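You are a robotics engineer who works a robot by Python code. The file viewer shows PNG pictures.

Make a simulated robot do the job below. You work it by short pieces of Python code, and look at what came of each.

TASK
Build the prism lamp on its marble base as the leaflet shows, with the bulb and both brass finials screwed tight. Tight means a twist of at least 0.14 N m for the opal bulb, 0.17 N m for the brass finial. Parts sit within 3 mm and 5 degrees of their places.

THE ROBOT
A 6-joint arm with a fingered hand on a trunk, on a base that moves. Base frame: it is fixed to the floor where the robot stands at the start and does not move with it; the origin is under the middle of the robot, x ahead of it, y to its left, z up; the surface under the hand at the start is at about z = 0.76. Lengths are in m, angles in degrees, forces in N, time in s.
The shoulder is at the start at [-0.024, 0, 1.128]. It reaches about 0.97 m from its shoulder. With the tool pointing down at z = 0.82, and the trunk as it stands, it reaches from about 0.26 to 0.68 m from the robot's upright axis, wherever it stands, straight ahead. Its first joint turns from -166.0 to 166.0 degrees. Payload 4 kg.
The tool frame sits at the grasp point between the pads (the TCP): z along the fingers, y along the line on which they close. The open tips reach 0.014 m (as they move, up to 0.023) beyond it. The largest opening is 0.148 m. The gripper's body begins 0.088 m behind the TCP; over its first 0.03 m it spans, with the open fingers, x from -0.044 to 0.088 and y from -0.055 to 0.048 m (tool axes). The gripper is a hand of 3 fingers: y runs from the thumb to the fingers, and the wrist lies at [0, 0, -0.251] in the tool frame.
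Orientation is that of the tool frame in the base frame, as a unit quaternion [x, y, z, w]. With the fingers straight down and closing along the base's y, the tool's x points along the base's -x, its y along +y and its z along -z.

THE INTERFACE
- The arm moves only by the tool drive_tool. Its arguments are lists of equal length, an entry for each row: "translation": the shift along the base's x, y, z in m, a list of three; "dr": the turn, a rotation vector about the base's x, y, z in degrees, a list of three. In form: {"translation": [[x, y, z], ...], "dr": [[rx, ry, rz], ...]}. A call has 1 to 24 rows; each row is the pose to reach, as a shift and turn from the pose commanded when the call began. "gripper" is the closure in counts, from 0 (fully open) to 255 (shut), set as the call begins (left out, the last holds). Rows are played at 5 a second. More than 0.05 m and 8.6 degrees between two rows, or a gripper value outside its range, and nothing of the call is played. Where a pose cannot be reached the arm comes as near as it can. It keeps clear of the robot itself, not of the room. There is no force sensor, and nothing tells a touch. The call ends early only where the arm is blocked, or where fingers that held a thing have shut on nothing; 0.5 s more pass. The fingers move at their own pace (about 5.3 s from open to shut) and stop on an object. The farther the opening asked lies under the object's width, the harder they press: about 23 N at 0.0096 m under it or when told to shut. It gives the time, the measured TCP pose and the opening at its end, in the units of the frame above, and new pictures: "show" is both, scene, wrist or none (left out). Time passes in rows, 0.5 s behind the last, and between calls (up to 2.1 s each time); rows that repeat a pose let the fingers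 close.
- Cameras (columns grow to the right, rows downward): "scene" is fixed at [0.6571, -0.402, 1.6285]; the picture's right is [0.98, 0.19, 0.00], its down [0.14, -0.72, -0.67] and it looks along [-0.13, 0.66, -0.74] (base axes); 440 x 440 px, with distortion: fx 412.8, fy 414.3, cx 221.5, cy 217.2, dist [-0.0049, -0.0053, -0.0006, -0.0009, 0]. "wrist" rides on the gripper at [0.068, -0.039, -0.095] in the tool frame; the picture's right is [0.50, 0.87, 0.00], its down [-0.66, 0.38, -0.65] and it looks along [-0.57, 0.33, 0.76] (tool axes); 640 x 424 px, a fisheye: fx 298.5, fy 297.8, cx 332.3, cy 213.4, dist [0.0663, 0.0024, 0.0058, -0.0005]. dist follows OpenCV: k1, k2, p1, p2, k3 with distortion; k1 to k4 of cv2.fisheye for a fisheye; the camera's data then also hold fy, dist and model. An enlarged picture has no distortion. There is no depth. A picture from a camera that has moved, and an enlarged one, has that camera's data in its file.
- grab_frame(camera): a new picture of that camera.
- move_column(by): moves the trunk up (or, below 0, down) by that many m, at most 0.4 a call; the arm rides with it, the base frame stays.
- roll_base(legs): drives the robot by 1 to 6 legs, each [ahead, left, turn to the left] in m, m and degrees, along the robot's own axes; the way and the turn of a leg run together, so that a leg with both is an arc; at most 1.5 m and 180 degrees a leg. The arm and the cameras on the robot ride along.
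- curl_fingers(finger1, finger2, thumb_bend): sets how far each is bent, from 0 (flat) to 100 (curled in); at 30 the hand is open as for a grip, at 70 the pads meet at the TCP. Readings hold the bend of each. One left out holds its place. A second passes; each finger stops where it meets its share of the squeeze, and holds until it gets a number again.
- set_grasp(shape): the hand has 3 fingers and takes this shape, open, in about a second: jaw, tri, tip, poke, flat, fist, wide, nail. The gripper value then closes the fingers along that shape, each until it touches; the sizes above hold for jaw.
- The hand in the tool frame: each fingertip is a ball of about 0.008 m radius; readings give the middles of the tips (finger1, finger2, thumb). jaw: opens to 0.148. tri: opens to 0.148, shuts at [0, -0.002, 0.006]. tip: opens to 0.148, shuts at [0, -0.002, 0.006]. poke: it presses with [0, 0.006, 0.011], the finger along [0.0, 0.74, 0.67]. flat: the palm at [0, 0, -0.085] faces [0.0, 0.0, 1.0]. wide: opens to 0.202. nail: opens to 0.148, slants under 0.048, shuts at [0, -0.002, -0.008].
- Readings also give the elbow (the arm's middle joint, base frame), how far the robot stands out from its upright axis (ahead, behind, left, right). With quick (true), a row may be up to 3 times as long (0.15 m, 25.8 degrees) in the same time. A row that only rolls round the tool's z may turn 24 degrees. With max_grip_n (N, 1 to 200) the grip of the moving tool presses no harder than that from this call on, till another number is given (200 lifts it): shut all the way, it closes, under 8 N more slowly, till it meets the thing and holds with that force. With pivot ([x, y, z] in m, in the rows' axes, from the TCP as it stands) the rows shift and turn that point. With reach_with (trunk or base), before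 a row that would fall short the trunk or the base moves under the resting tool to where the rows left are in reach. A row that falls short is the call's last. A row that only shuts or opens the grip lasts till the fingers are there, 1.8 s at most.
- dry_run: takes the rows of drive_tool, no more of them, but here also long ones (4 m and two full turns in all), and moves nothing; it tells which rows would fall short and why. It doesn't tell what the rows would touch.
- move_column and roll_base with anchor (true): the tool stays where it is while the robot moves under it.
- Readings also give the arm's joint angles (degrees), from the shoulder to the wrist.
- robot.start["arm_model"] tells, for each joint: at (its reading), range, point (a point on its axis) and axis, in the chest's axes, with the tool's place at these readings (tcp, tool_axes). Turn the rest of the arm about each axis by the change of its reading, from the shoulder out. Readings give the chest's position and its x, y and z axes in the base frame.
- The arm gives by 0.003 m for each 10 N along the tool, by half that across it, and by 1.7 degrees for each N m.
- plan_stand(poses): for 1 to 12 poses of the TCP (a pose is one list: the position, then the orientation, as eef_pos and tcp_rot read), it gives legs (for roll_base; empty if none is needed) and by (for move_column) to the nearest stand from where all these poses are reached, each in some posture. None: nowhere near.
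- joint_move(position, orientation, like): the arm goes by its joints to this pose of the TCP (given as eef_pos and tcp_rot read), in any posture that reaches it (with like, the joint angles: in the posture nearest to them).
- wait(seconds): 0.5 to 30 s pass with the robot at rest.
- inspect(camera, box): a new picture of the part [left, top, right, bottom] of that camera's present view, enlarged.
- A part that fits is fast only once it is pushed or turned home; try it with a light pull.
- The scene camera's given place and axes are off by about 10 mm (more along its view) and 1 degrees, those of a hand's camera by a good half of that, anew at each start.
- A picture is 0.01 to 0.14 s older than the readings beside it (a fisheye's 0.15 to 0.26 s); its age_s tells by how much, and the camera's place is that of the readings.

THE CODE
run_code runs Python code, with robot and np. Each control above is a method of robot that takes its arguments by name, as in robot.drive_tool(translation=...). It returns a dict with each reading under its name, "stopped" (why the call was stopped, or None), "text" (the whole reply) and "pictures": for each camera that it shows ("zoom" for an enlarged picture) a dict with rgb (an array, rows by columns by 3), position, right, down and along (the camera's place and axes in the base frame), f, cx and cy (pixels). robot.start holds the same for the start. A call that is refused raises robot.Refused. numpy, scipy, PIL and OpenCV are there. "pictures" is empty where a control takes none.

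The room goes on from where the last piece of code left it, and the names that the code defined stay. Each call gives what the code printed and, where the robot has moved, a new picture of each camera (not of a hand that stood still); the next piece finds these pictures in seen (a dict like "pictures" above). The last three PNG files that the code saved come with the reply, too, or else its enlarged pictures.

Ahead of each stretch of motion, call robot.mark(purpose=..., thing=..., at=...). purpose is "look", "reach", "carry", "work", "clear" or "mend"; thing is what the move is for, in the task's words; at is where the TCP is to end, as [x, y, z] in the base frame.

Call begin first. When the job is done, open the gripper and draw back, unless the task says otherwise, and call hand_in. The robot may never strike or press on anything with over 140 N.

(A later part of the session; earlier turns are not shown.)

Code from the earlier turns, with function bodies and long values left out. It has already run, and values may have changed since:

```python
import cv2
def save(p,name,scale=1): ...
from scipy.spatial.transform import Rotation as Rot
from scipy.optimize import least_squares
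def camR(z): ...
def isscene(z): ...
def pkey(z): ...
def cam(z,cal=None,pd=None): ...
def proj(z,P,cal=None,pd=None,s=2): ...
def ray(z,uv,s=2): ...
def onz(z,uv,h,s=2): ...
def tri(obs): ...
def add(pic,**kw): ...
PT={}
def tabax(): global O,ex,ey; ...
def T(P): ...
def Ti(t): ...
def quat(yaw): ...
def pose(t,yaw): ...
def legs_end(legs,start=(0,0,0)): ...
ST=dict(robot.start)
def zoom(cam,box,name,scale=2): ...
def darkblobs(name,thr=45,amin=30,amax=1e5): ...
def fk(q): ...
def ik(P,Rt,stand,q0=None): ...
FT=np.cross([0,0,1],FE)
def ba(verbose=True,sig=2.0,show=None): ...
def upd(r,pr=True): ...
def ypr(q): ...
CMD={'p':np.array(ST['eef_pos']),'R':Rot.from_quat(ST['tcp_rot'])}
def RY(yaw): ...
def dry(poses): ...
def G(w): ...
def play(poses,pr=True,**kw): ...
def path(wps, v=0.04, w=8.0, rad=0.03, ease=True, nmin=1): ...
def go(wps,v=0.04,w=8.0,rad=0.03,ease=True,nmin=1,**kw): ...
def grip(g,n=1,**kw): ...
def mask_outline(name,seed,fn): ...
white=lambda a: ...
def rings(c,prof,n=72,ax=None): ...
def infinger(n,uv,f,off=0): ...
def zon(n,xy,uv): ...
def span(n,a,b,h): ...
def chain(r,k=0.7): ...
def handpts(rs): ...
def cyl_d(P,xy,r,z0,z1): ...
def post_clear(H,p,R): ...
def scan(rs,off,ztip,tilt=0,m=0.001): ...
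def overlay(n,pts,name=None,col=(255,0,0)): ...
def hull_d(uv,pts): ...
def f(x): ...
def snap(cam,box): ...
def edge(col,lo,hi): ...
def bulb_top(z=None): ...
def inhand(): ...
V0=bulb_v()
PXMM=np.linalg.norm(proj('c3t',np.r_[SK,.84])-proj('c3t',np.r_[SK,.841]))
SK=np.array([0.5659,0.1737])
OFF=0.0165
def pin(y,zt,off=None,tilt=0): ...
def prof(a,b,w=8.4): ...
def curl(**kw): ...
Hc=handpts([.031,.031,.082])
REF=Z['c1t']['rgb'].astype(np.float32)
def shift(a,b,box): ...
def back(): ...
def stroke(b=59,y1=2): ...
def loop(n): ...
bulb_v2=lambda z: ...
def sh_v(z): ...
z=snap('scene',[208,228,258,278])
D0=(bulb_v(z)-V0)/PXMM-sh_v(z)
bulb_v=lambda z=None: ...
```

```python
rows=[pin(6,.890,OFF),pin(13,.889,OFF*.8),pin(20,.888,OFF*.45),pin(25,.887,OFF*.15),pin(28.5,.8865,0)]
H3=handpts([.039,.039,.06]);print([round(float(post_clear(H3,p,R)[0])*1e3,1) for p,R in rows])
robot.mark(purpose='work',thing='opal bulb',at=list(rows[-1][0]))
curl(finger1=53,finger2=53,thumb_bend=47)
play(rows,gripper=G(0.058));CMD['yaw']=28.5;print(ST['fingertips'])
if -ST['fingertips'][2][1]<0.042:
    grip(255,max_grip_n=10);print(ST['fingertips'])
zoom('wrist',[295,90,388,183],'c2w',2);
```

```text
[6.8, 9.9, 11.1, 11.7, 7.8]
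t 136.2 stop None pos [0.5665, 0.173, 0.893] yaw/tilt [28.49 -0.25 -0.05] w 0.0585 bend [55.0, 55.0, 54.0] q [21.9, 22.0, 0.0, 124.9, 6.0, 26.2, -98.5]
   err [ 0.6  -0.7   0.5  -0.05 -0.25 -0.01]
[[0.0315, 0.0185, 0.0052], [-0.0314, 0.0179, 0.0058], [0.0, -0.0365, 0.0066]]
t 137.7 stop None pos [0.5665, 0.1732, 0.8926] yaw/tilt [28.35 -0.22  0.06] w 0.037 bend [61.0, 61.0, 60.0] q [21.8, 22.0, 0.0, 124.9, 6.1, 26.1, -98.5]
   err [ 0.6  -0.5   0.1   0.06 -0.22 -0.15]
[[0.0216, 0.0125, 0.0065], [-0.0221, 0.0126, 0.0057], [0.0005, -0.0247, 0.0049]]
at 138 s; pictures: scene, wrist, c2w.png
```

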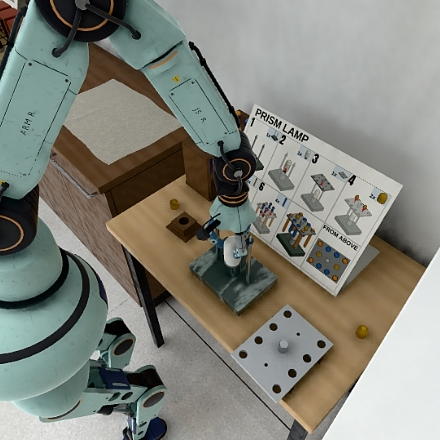

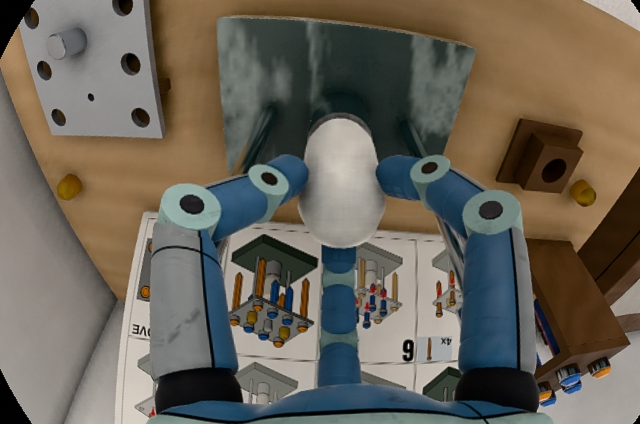

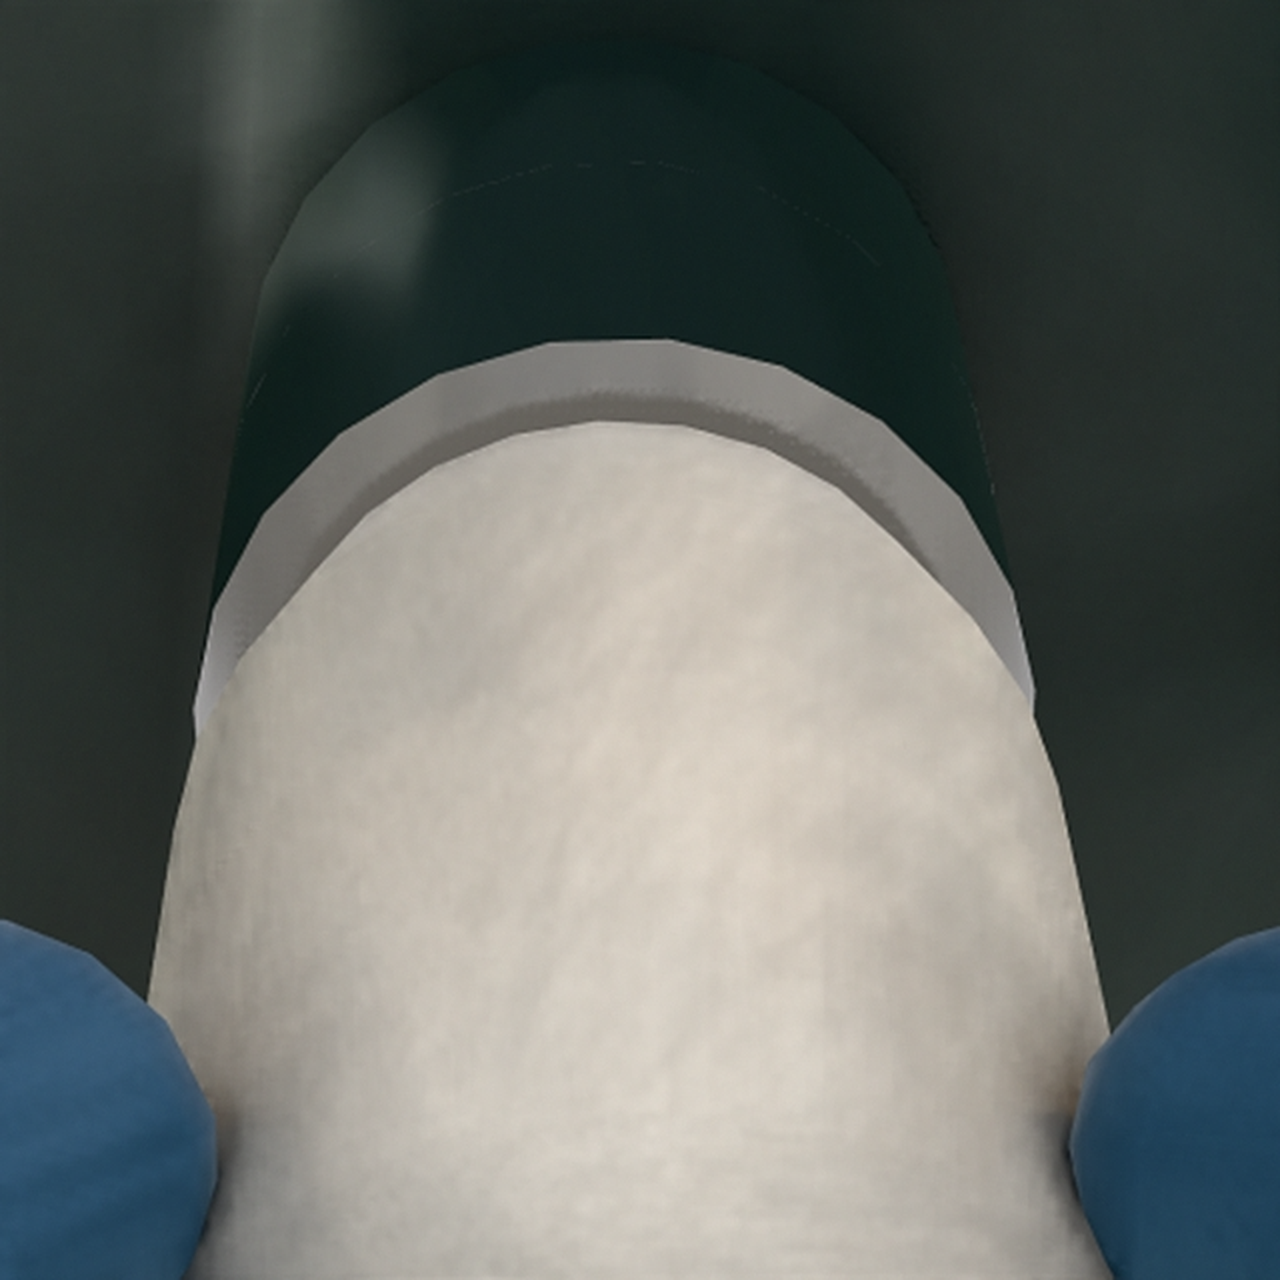

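```python
nl=np.cross(PT['leafTR']-PT['leafTL'],PT['leafBL']-PT['leafTL']);nl/=np.linalg.norm(nl);LEAF=(nl,nl@PT['g2'])
def hz(h): return (np.array([0,0,1.]),h)
def Kof(z): return np.array([[z['f'],0,z['cx']],[0,z['f'],z['cy']],[0,0,1]])
def gray(z):
    g=z['rgb'].mean(2).astype(np.float32);return np.clip((g-g.mean())/g.std()*45+128,0,255).astype(np.uint8)
def views(W): return [snap('wrist',b) for b,pl in W]
def relpose(A,Bs,W):
    X=[];U=[]
    for a,b,(bx,(n,d)) in zip(A,Bs,W):
        Ca,Ra=cam(a,pd={});Cb,Rb=cam(b,pd={})
        Hm=Kof(b)@Rb.T@(np.eye(3)+np.outer(Ca-Cb,n)/(d-n@Ca))@Ra@np.linalg.inv(Kof(a))
        ga=a['rgb'].mean(2).astype(np.uint8);gb=b['rgb'].mean(2).astype(np.uint8)
        wa=cv2.warpPerspective(ga,Hm,gb.shape[::-1],flags=cv2.INTER_CUBIC);m=cv2.erode(cv2.warpPerspective(np.full_like(ga,255),Hm,gb.shape[::-1]),np.ones((41,41)))
        if m.max()==0: continue
        wa=np.clip(wa*(np.median(gb[m>0])/np.median(wa[m>0])),0,255).astype(np.uint8)
        p=cv2.goodFeaturesToTrack(wa,60,0.05,12,mask=m)
        if p is None: continue
        q,st,er=cv2.calcOpticalFlowPyrLK(wa,gb,p,None,winSize=(25,25),maxLevel=2);ok=(st[:,0]==1)&(er[:,0]<9)&(np.linalg.norm((q-p)[:,0],axis=1)<25)
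        p=p[ok,0];q=q[ok,0];Ki=np.linalg.inv(Kof(b));D=(Rb@Ki@np.c_[p,np.ones(len(p))].T).T
        X.append(Cb+D*((d-n@Cb)/(D@n))[:,None]);u=(Ki@np.c_[q,np.ones(len(q))].T).T;U.append(u/np.linalg.norm(u,axis=1)[:,None])
    ns=[len(x) for x in X];X=np.concatenate(X);U=np.concatenate(U);tcp=b['tcp']
    def f(x):
        dR=Rot.from_rotvec(x[3:]).as_matrix();C=tcp+x[:3]+dR@(Cb-tcp);q=(X-C)@(dR@Rb);return ((q/np.linalg.norm(q,axis=1)[:,None]-U)*1500).ravel()
    s=least_squares(f,np.zeros(6),loss='cauchy',f_scale=.5,x_scale=1e-3)
    return tcp+s.x[:3],Rot.from_rotvec(s.x[3:])*b['rot'],ns,np.median(abs(s.fun))
W1=[([30,15,180,150],hz(0.783)),([220,225,325,330],LEAF),([355,225,450,330],LEAF),([495,95,600,200],hz(0.7895)),([240,320,440,395],LEAF)]
A0=views(W1);print('ref yaw',ypr(ST['tcp_rot']))
def lat():
    t=np.array(ST['fingertips']);return np.round([t[i]@FT[i]*1e3 for i in range(3)],1)
robot.mark(purpose='work',thing='opal bulb',at=list(CMD['p']))
go([np.r_[CMD['p'],22.5]],w=3);p,R,ns,e=relpose(A0,views(W1),W1);print(p,ypr(R.as_quat()),ns,e,lat())
zoom('wrist',[295,90,388,183],'c2w',2);print(shift(REF,zoom('scene',[208,228,258,278],'c3t',2)['rgb'].astype(np.float32),(320,50,410,250)))
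```

```text
ref yaw [28.3504 -0.2221  0.0561]
t 139.4 stop None pos [0.5668, 0.1728, 0.893] yaw/tilt [22.73 -0.02 -0.11] w 0.0369 bend [60.0, 61.0, 60.0] q [21.9, 22.0, 0.0, 124.7, 6.0, 26.5, -93.0]
   err [ 0.9  -0.9   0.5  -0.11 -0.02  0.23]
[0.5656 0.1718 0.8923] [22.8023 -0.0889 -0.0344] [42, 23, 46, 10, 43] 0.040108745762407194 [0.  0.1 0.5]
(0, 0, 0.59)
at 139 s; pictures: scene, wrist, c2w.png, c3t.png
```

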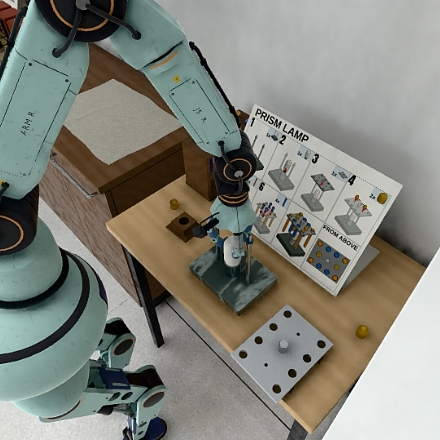

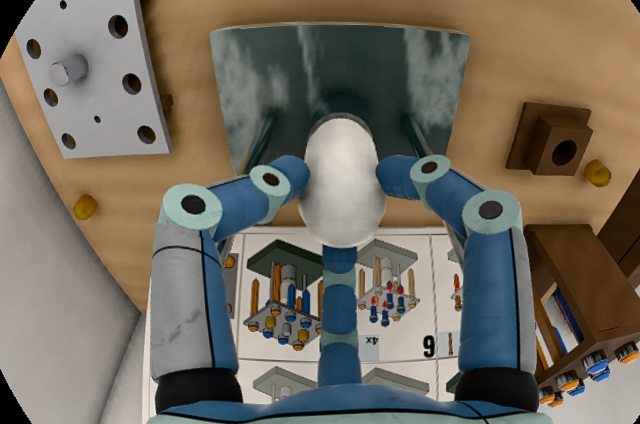

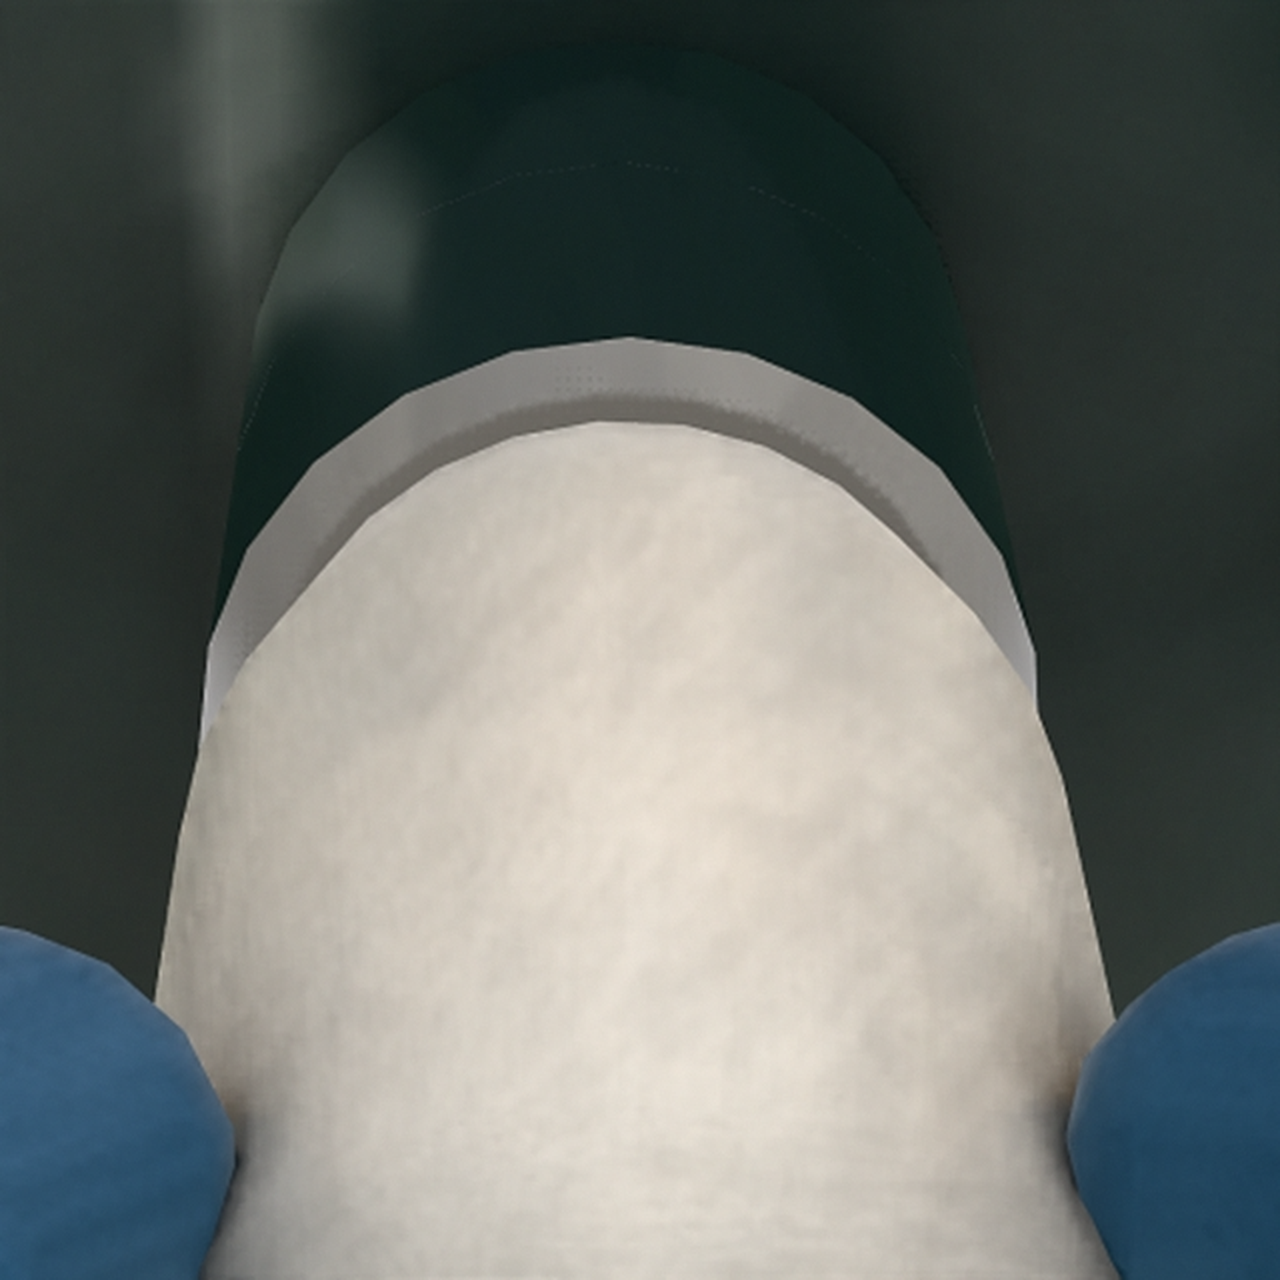

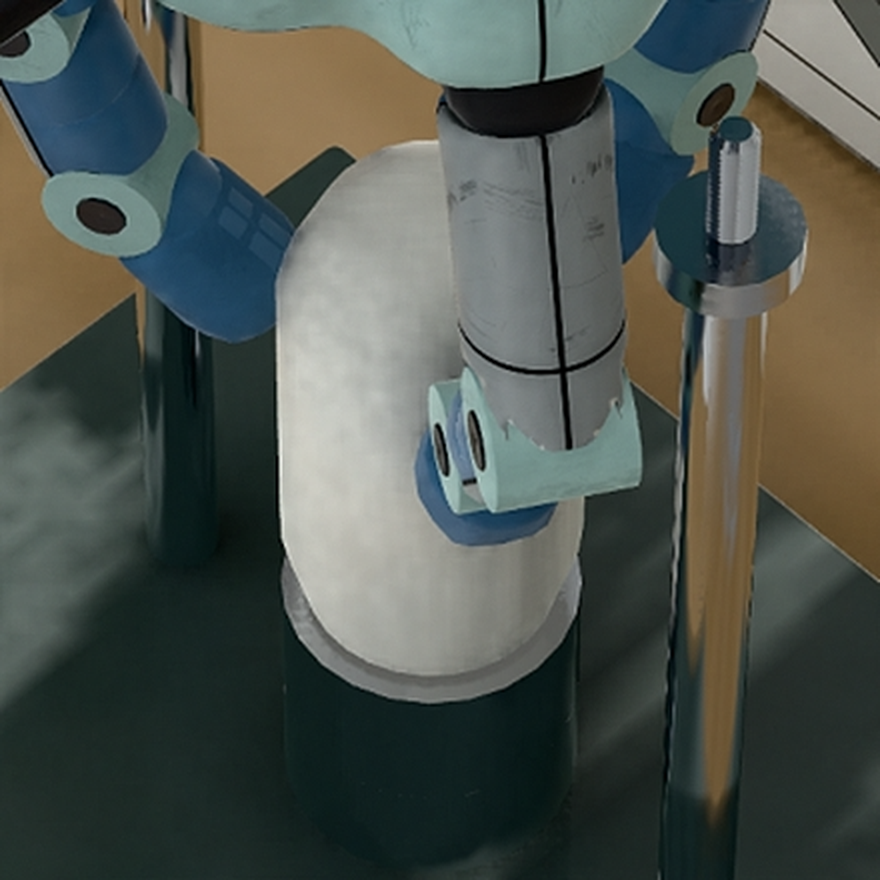

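```python
go([np.r_[CMD['p'],17]],w=3);p,R,ns,e=relpose(A0,views(W1),W1);print(p,ypr(R.as_quat()),ns,e,lat())
zoom('wrist',[295,90,388,183],'c2w',2);print(shift(REF,snap('scene',[208,228,258,278])['rgb'].astype(np.float32),(320,50,410,250)))
grip(G(0.05));p,R,ns,e=relpose(A0,views(W1),W1);print(p,ypr(R.as_quat()),ns,e,lat())
zoom('wrist',[295,90,388,183],'c2w2',2);
```

```text
t 140.3 stop None pos [0.5667, 0.1727, 0.893] yaw/tilt [17.38 -0.03 -0.23] w 0.0369 bend [61.0, 61.0, 60.0] q [21.9, 22.1, 0.0, 124.7, 5.9, 26.5, -87.6]
   err [ 0.8  -1.    0.5  -0.23 -0.03  0.38]
[0.5654 0.1727 0.8934] [18.0127 -0.1611 -0.1503] [47, 52, 49, 8, 32] 0.0537056563922958 [0.  0.1 0.5]
(0, 0, 0.63)
t 142.1 stop None pos [0.5669, 0.1741, 0.8937] yaw/tilt [17.25  0.1  -0.13] w 0.0492 bend [57.0, 56.0, 57.0] q [22.0, 22.0, 0.0, 124.6, 6.0, 26.6, -87.5]
   err [ 1.    0.4   1.2  -0.13  0.1   0.25]
[0.5656 0.1738 0.8955] [17.252  -0.0409 -0.0621] [42, 23, 51, 7, 16] 0.04615438729022037 [0.9 0.5 0.6]
at 142 s; pictures: scene, wrist, c2w.png, c2w2.png
```

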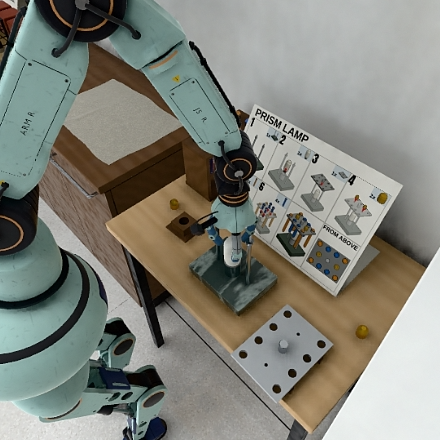

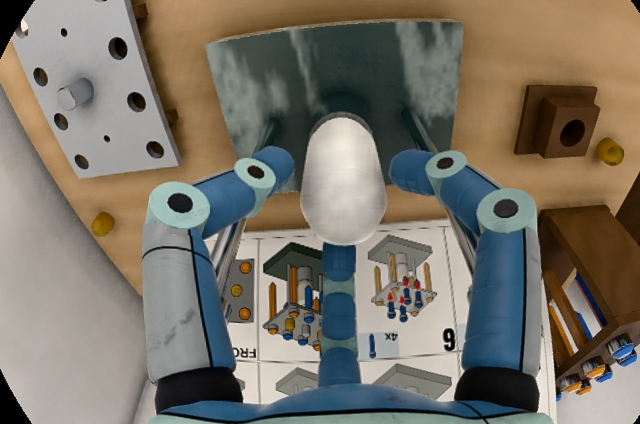

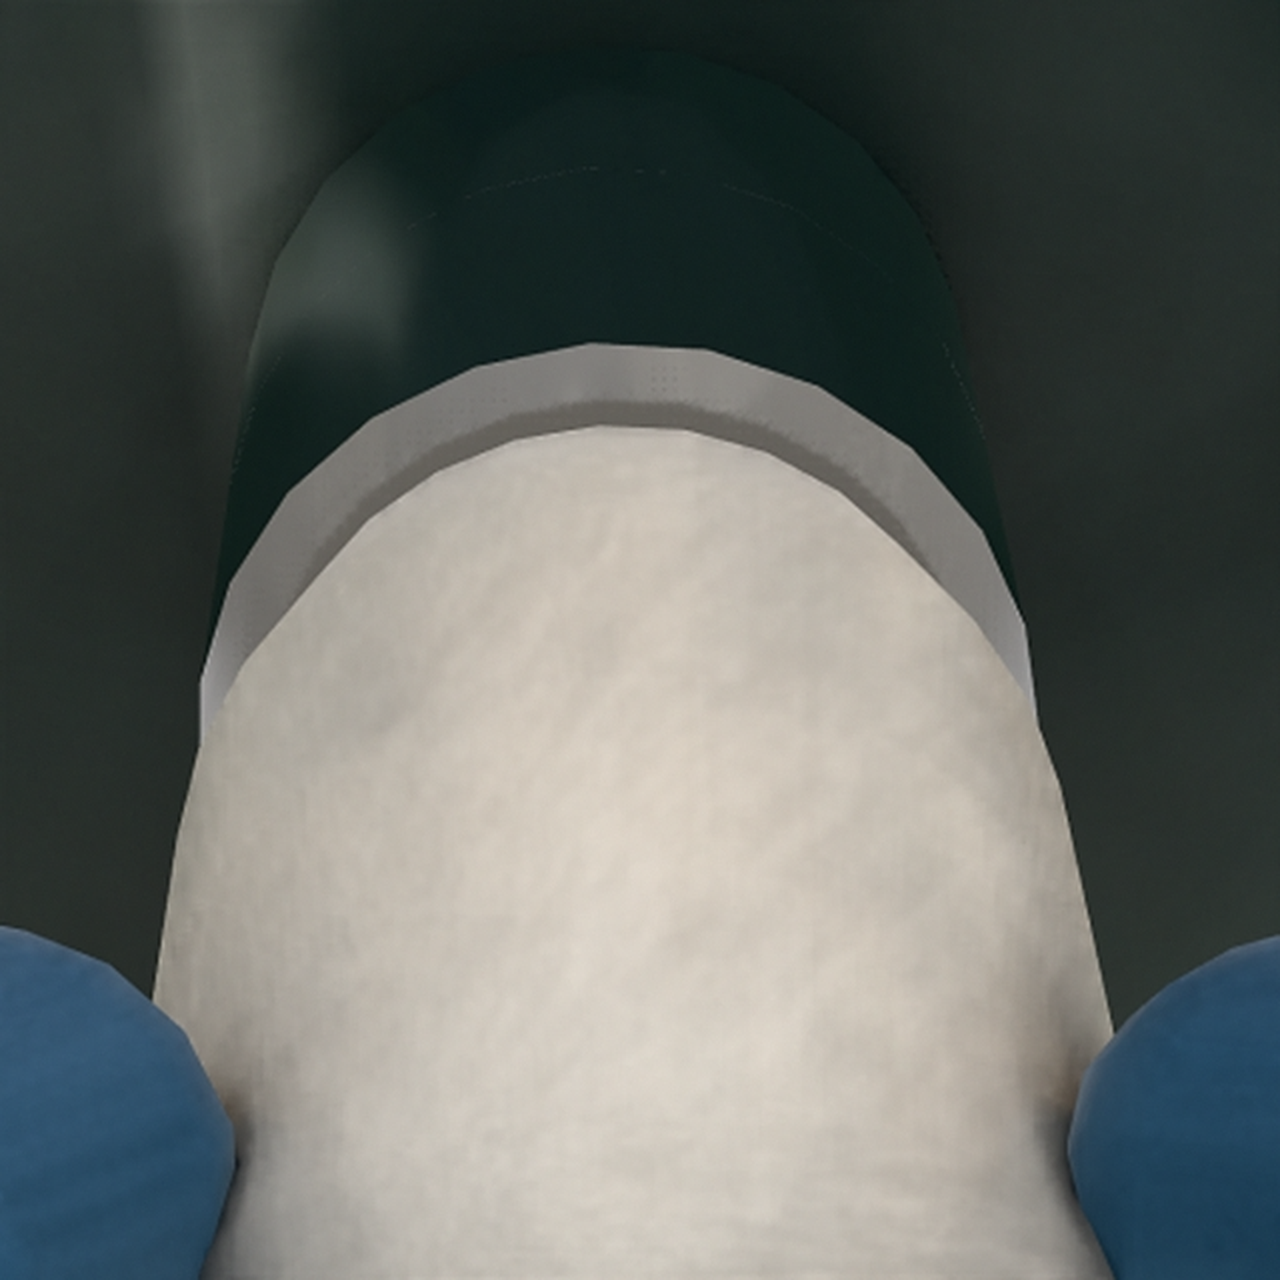

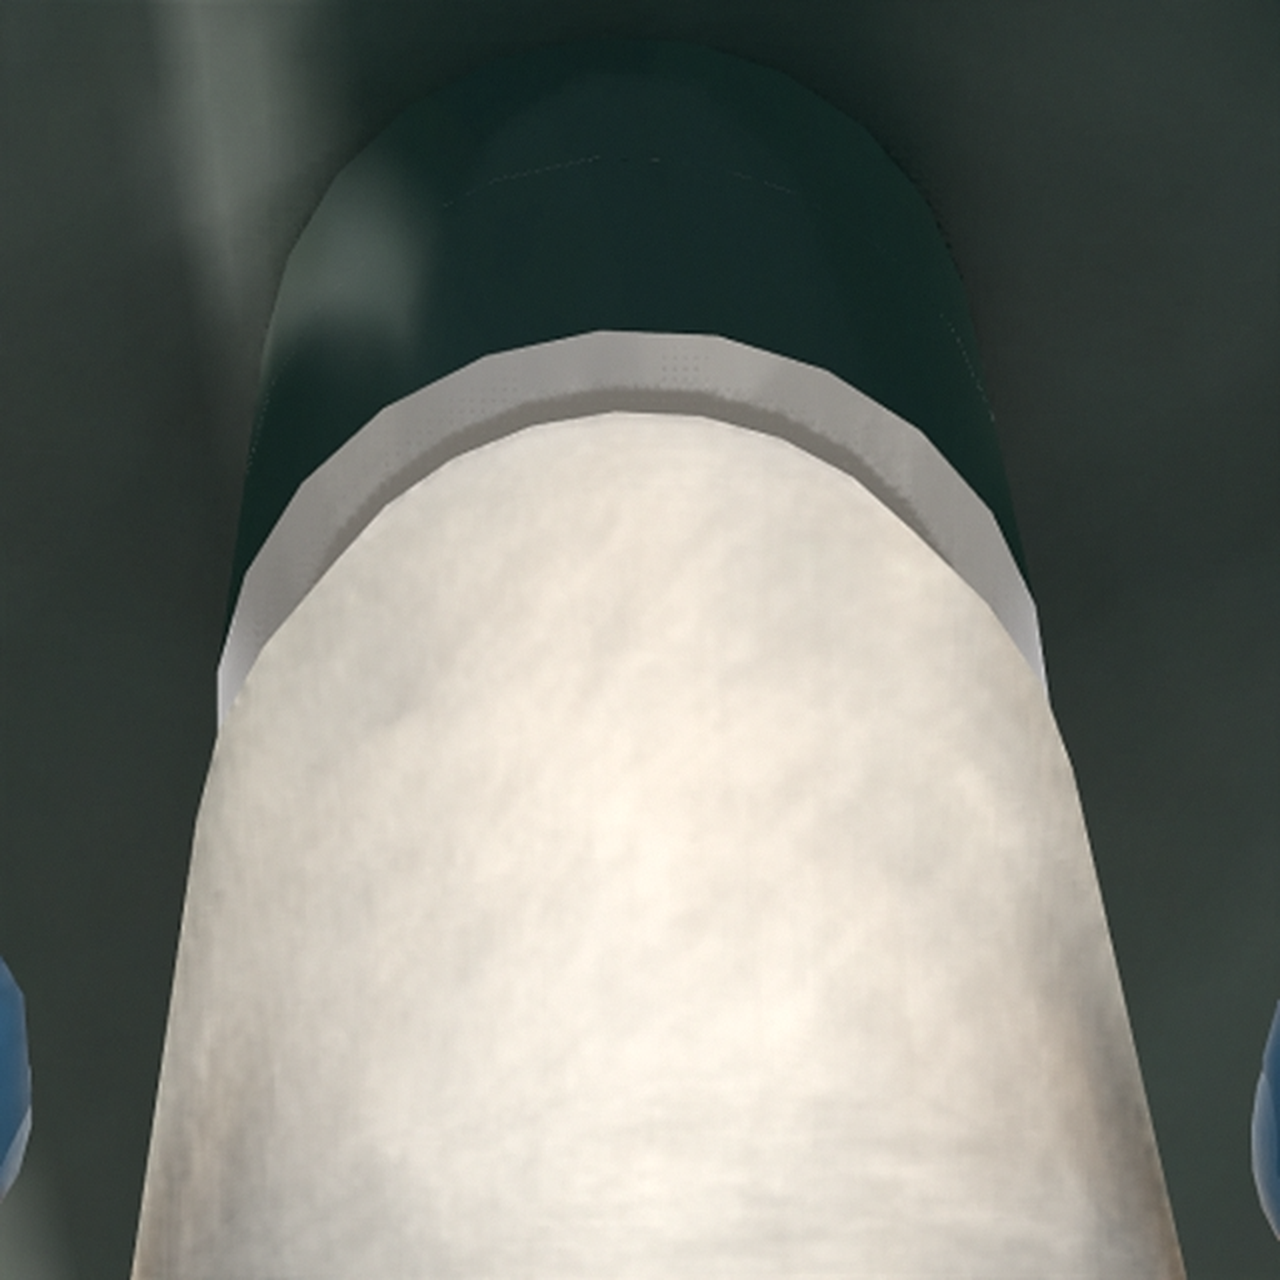

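```python
p,R,ns,e=relpose(A0,views(W1),W1);print('rest',p,ypr(R.as_quat()),ns,e)
go([np.r_[CMD['p'],22.5]],w=3);V=views(W1);p,R,ns,e=relpose(A0,V,W1);print(p,ypr(R.as_quat()),ns,e,[v['age_s'] for v in V])
V=views(W1);p,R,ns,e=relpose(A0,V,W1);print(p,ypr(R.as_quat()),ns,e)
save(V[0],'tmp.png',0.5)
```

```text
rest [0.5656 0.1738 0.8955] [17.2525 -0.0369 -0.0637] [42, 36, 51, 6, 24] 0.04213542410505533
t 143.2 stop None pos [0.567, 0.1741, 0.8937] yaw/tilt [22.73  0.09 -0.13] w 0.0492 bend [57.0, 56.0, 57.0] q [22.0, 22.0, 0.0, 124.6, 6.0, 26.6, -92.9]
   err [ 1.1   0.4   1.2  -0.13  0.09  0.23]
[0.567  0.1743 0.8946] [21.6637  0.0304 -0.0288] [45, 6, 44, 4, 38] 0.06639242630834818 [0.192, 0.192, 0.192, 0.192, 0.192]
[0.567  0.1743 0.8946] [21.664   0.0325 -0.0286] [46, 5, 44, 4, 37] 0.0718170767950721
at 143 s; pictures: scene, wrist, tmp.png
```

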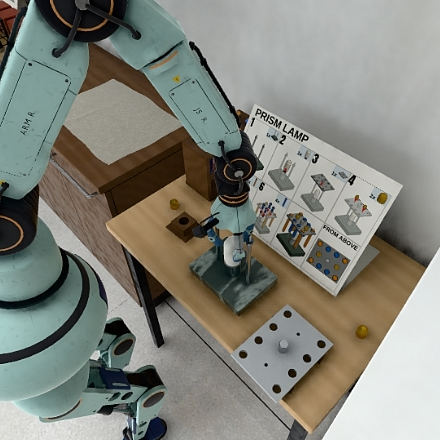

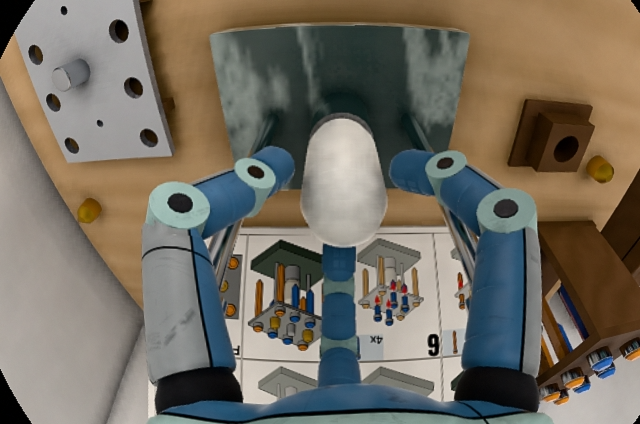

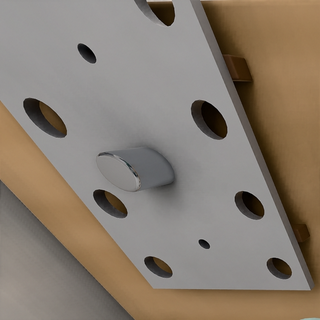

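```python
V=views(W1);p,R,ns,e=relpose(A0,V,W1);print(p,ypr(R.as_quat()),ns,e)
print(V[0]['position'],V[0]['right'],A0[0]['position'],A0[0]['right'])
save(V[0],'tmp.png',0.25)
```

```text
[0.567  0.1743 0.8946] [21.6646  0.0325 -0.0279] [47, 8, 44, 4, 37] 0.06657662459936403
[0.5191 0.1101 0.9867] [-0.7954  0.606  -0.0023] [0.5243 0.1066 0.9865] [-0.8507  0.5257 -0.0039]
at 143 s; pictures: tmp.png
```

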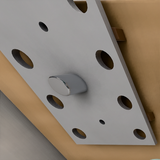

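```python
def go(wps,v=0.04,w=8.0,rad=0.03,ease=True,nmin=1,hold=0,**kw):
    P=path(wps,v,w,rad,ease,nmin)
    if hold: P=np.r_[P[:-1],[P[-1]*0.93+(P[-2] if len(P)>1 else np.r_[CMD['p'],CMD['yaw']])*0.07],[P[-1]]] if hold==1 else np.r_[P,[P[-1]]]
    r=play([(p[:3],RY(p[3])) for p in P],**kw); CMD['yaw']=P[-1,3]; return r
def verts(z=None):
    z=z or snap('wrist',[295,90,388,183]);g=z['rgb'][...,0].astype(float);out=[]
    us=np.arange(200,430)
    e0=np.array([edge(g[:,u],150,215) if 0 else 0 for u in us],float);e1=e0.copy()
    for k,u in enumerate(us):
        d=np.diff(g[:,u]);i=140+int(np.argmax(d[140:]>15));i+=int(np.argmax(d[i:i+3]));w=np.clip(d[i-2:i+3],0,None);e0[k]=w@np.arange(i-2,i+3)/w.sum()
        j=i+30+int(np.argmax(d[i+30:i+60]));w=np.clip(d[j-2:j+3],0,None);e1[k]=w@np.arange(j-2,j+3)/w.sum()
    from scipy.ndimage import gaussian_filter1d as gf
    from scipy.signal import find_peaks
    for e in (e0,e1):
        c=np.polyfit(us,e,2);u0=-c[1]/2/c[0];d2=gf(e,5,order=2);pk=find_peaks(d2,distance=25)[0];out.append([int(round((us[p]-u0)*2)) for p in pk if 25<p<len(us)-25])
    return out
def vy():
    p,R,ns,e=relpose(A0,views(W1),W1);return round(ypr(R.as_quat())[0]-CMD['yaw'],3)
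def tight(f=10):
    go([np.r_[SK,0.891,29]],pr=False);grip(255,max_grip_n=f,pr=False);print('start',vy(),verts())
    r=go([np.r_[SK,0.891,16.8]],w=5,hold=2,pr=False);a=vy();print('end',a,verts(),np.round(r['err'],2),lat(),shift(REF,snap('scene',[208,228,258,278])['rgb'].astype(np.float32),(320,50,410,250)))
    zoom('wrist',[295,90,388,183],'c2w',1)
    grip(G(0.048),pr=False);b=vy();print('free',b,verts(),'spring',round(a-b,3))
robot.mark(purpose='work',thing='opal bulb',at=list(np.r_[SK,0.891]))
tight()
```

```text
start -0.026 [[-181, -127, -65, -11, 53], [-195, -117, -33, 55, 135]]
end 0.161 [[-161, -105, -45, 75, 135], [-120, -38, 48, 134]] [ 0.2  -0.5   0.7   0.21  0.15  0.11] [-0.3 -0.5 -0.8] (0, 0, 0.63)
free -0.05 [[-159, -105, -41, 75], [-119, -33, 49, 133]] spring 0.211
at 149 s; pictures: scene, wrist, c2w.png
```

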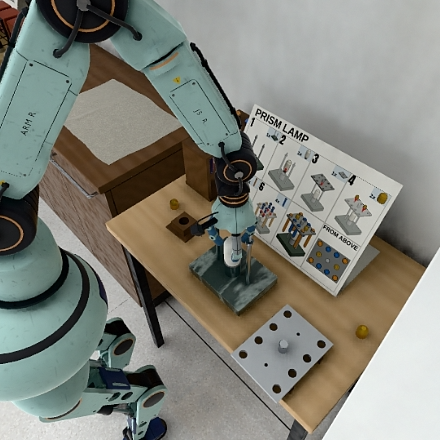

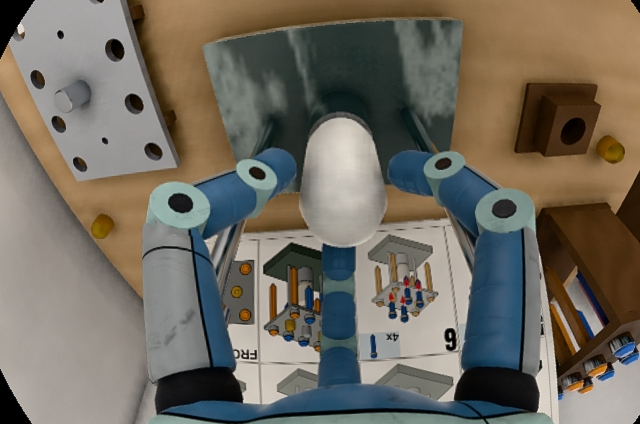

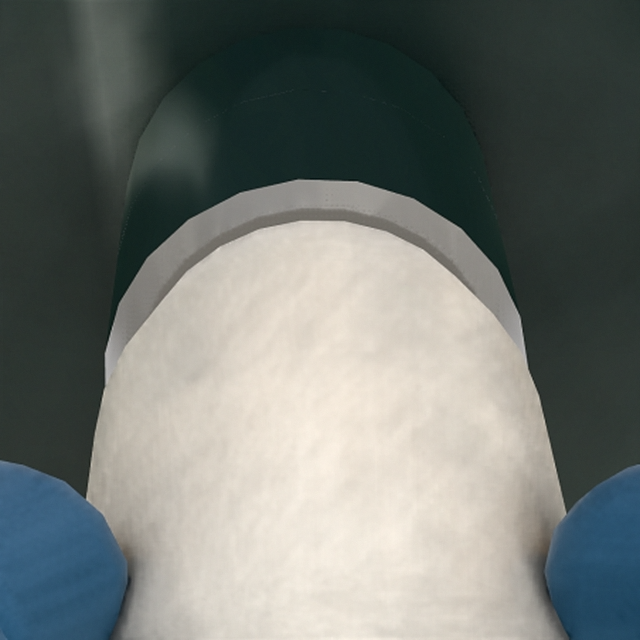

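```python
def tight(f=10,y0=29,y1=18):
    go([np.r_[SK,0.891,y0]],pr=False);grip(255,max_grip_n=f,pr=False);print('start',vy(),verts())
    P=path([np.r_[SK,0.891,y1]],w=5);r=play([(p[:3],RY(p[3])) for p in list(P)+[P[-1]]*2],pr=False);CMD['yaw']=y1
    a=vy();print('end',a,verts(),np.round(r['err'],2),lat(),shift(REF,snap('scene',[208,228,258,278])['rgb'].astype(np.float32),(320,50,410,250)))
    zoom('wrist',[295,90,388,183],'c2w',1)
    grip(G(0.048),pr=False);b=vy();print('free',b,verts(),'spring',round(a-b,3))
tight()
```

```text
start -0.355 [[-180, -68, -16, 52, 114], [-128, -42, 44, 126]]
end 0.12 [[-151, -35, 85], [-134, -50, 36, 120]] [ 0.3  -1.    0.7   0.19  0.26  0.17] [-0.3  0.9 -0.1] (0, 0, 0.63)
free 0.157 [[-150, -32, 28, 84], [-133, -47, 39, 121]] spring -0.037
at 154 s; pictures: scene, wrist, c2w.png
```

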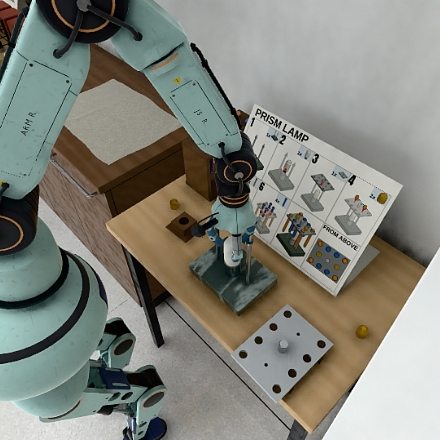

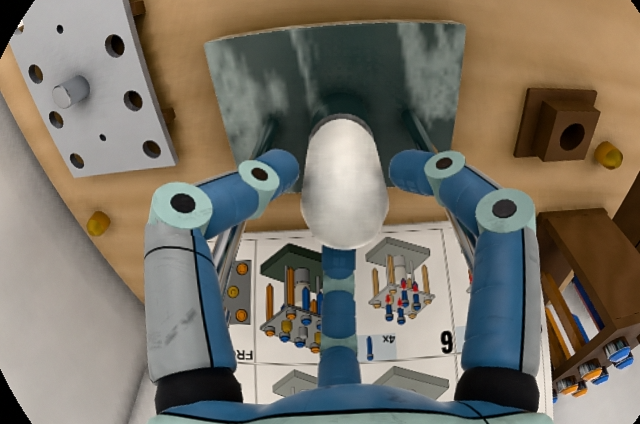

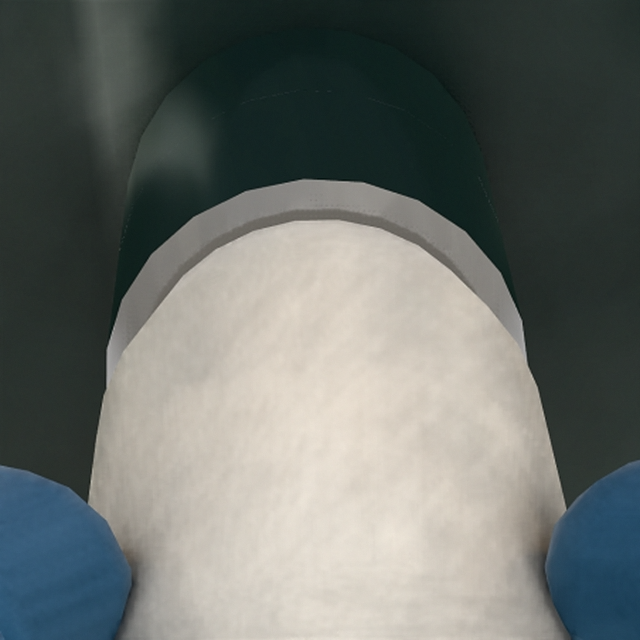

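```python
def phase(v):
    v=np.array([x for x in v if abs(x)<150]);return np.angle(np.exp(2j*np.pi*v/85).mean())/2/np.pi*12.86
def tight(f=10,y0=29,y1=17.5):
    go([np.r_[SK,0.891,y0]],pr=False);grip(255,max_grip_n=f,pr=False);p0=phase(verts()[1]);y=vy()
    r=go([np.r_[SK,0.891,y1]],w=5,hold=2,pr=False)
    a=vy();p1=phase(verts()[1]);zoom('wrist',[295,90,388,183],'c2w',1);z=snap('scene',[208,228,258,278])
    grip(G(0.048),pr=False);b=vy();p2=phase(verts()[1])
    print('yaw',y,a,b,'slip',round((p0-p1+.7)%12.86-.7,2),round((p0-p2+.7)%12.86-.7,2),np.round(r['err'],2),shift(REF,z['rgb'].astype(np.float32),(320,50,410,250)))
    return (p0-p2+.7)%12.86-.7
for k in range(2):
    if tight()>3: break
```

```text
yaw -0.068 0.028 0.034 slip 0.3 0.45 [ 0.2  -0.6   0.9   0.23  0.03 -0.01] (0, 0, 0.63)
yaw 0.136 -0.009 -0.094 slip 0.81 0.56 [-0.1  -0.6   0.8   0.23  0.03 -0.14] (0, 0, 0.63)
at 163 s; pictures: scene, wrist, c2w.png
```

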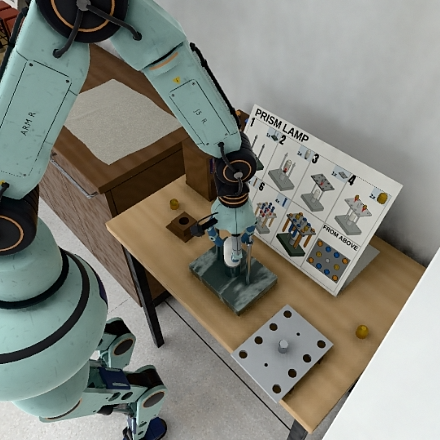

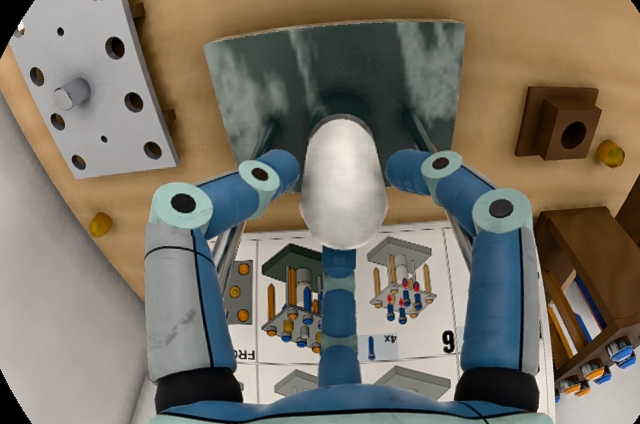

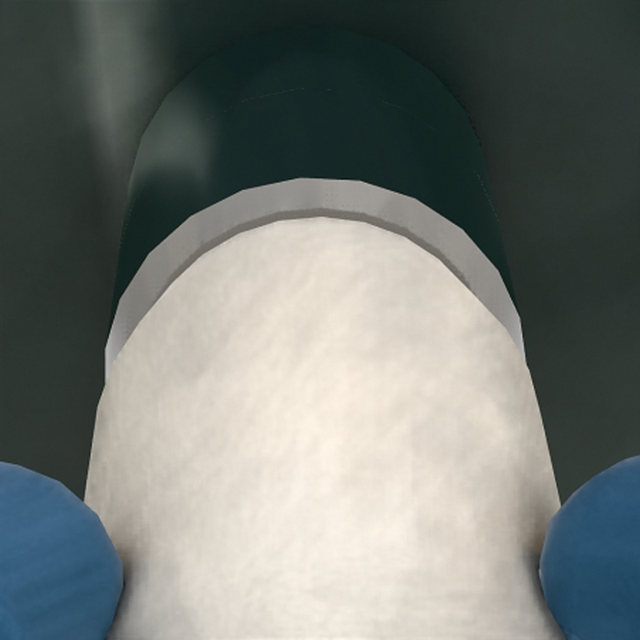

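```python
def band():
    z=snap('wrist',[320,100,360,140]) if CMD['yaw']>10 else snap('wrist',[342,108,382,148]);save(z,'band.png',1);return z
band();print('depth',(bulb_v()-V0)/PXMM)
ts=prof(17.5,101);rows=[pin(17.5,0.887,OFF*.4,-1),pin(18,0.8885,OFF*.8,-2)]+[pin(17.5+t*83.5,0.889,OFF,-3) for t in ts]
print([round(float(post_clear(handpts([.0395,.0395,.07]),p,R)[0])*1e3,1) for p,R in rows]);print(dry(rows))
rows2=[pin(101-t*99,0.889-0.0004*t,OFF,-3) for t in prof(101,2)];print([round(float(post_clear(Hc,p,R)[0])*1e3,1) for p,R in rows2])
```

```text
depth 1.3182417874605028
[9.2, 11.0, 9.9, 9.5, 9.4, 6.1, 5.0, 7.2, 9.4, 9.6, 10.0, 10.9, 8.7]
every row is in reach
fingertips at the last pose, as now bent (base frame): [[0.572, 0.146, 0.89], [0.562, 0.201, 0.89], [0.614, 0.182, 0.887]]
[10.9, 10.0, 9.5, 9.3, 6.9, 4.4, 5.3, 9.1, 9.2, 9.5, 10.1, 9.7, 6.3]
at 163 s; pictures: scene, wrist, band.png
```

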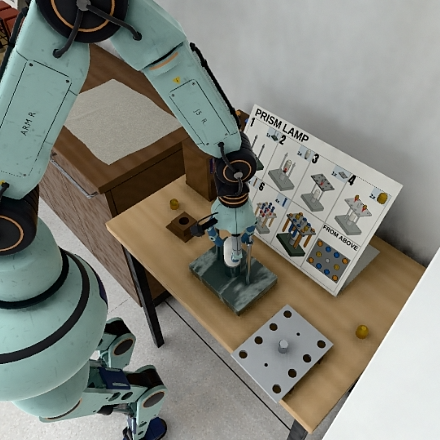

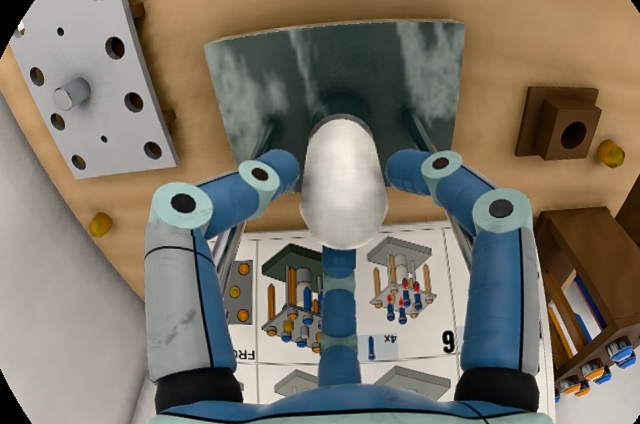

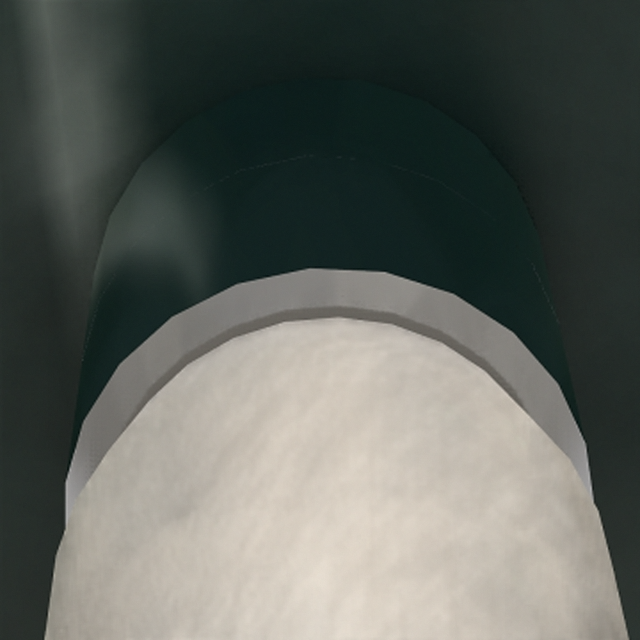

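```python
robot.mark(purpose='work',thing='opal bulb',at=list(rows2[-1][0]))
curl(finger1=53,finger2=53,thumb_bend=45)
play(rows);CMD['yaw']=101;print(ST['fingertips'],'depth',(bulb_v()-V0)/PXMM)
curl(finger1=59,finger2=59);t0=ST['fingertips'];print(t0)
assert t0[0][0]-t0[1][0]<0.0542
play(rows2+rows2[-1:]);CMD['yaw']=2;print(ST['fingertips'],'depth',(bulb_v()-V0)/PXMM)
band();print(shift(REF,zoom('scene',[208,228,258,278],'c3t',2)['rgb'].astype(np.float32),(320,50,410,250)))
```

```text
t 167.4 stop None pos [0.5831, 0.1753, 0.8948] yaw/tilt [100.98   3.12  -0.54] w 0.0659 bend [53.0, 53.0, 45.0] q [23.0, 24.7, 0.0, 119.0, 6.6, 32.5, -172.6]
   err [ 0.72 -1.6   0.67  0.03  0.18 -0.04]
[[0.0339, 0.0188, 0.005], [-0.0338, 0.0195, 0.0058], [-0.0002, -0.0538, 0.0062]] depth 10.134569007925602
[[0.0242, 0.0141, 0.0074], [-0.0261, 0.0152, 0.0071], [-0.0002, -0.0538, 0.0062]]
t 171.9 stop None pos [0.5681, 0.156, 0.8944] yaw/tilt [ 2.06 -0.06  2.98] w 0.0565 bend [58.0, 59.0, 45.0] q [26.1, 21.1, 0.0, 126.9, 14.5, 24.8, -84.3]
   err [ 1.61 -0.92  0.67 -0.02 -0.17  0.06]
[[0.0268, 0.0125, 0.0066], [-0.0251, 0.0157, 0.0063], [-0.0002, -0.0538, 0.0062]] depth 10.70974828495268
(0, 0, 0.69)
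at 172 s; pictures: scene, wrist, band.png, c3t.png
```

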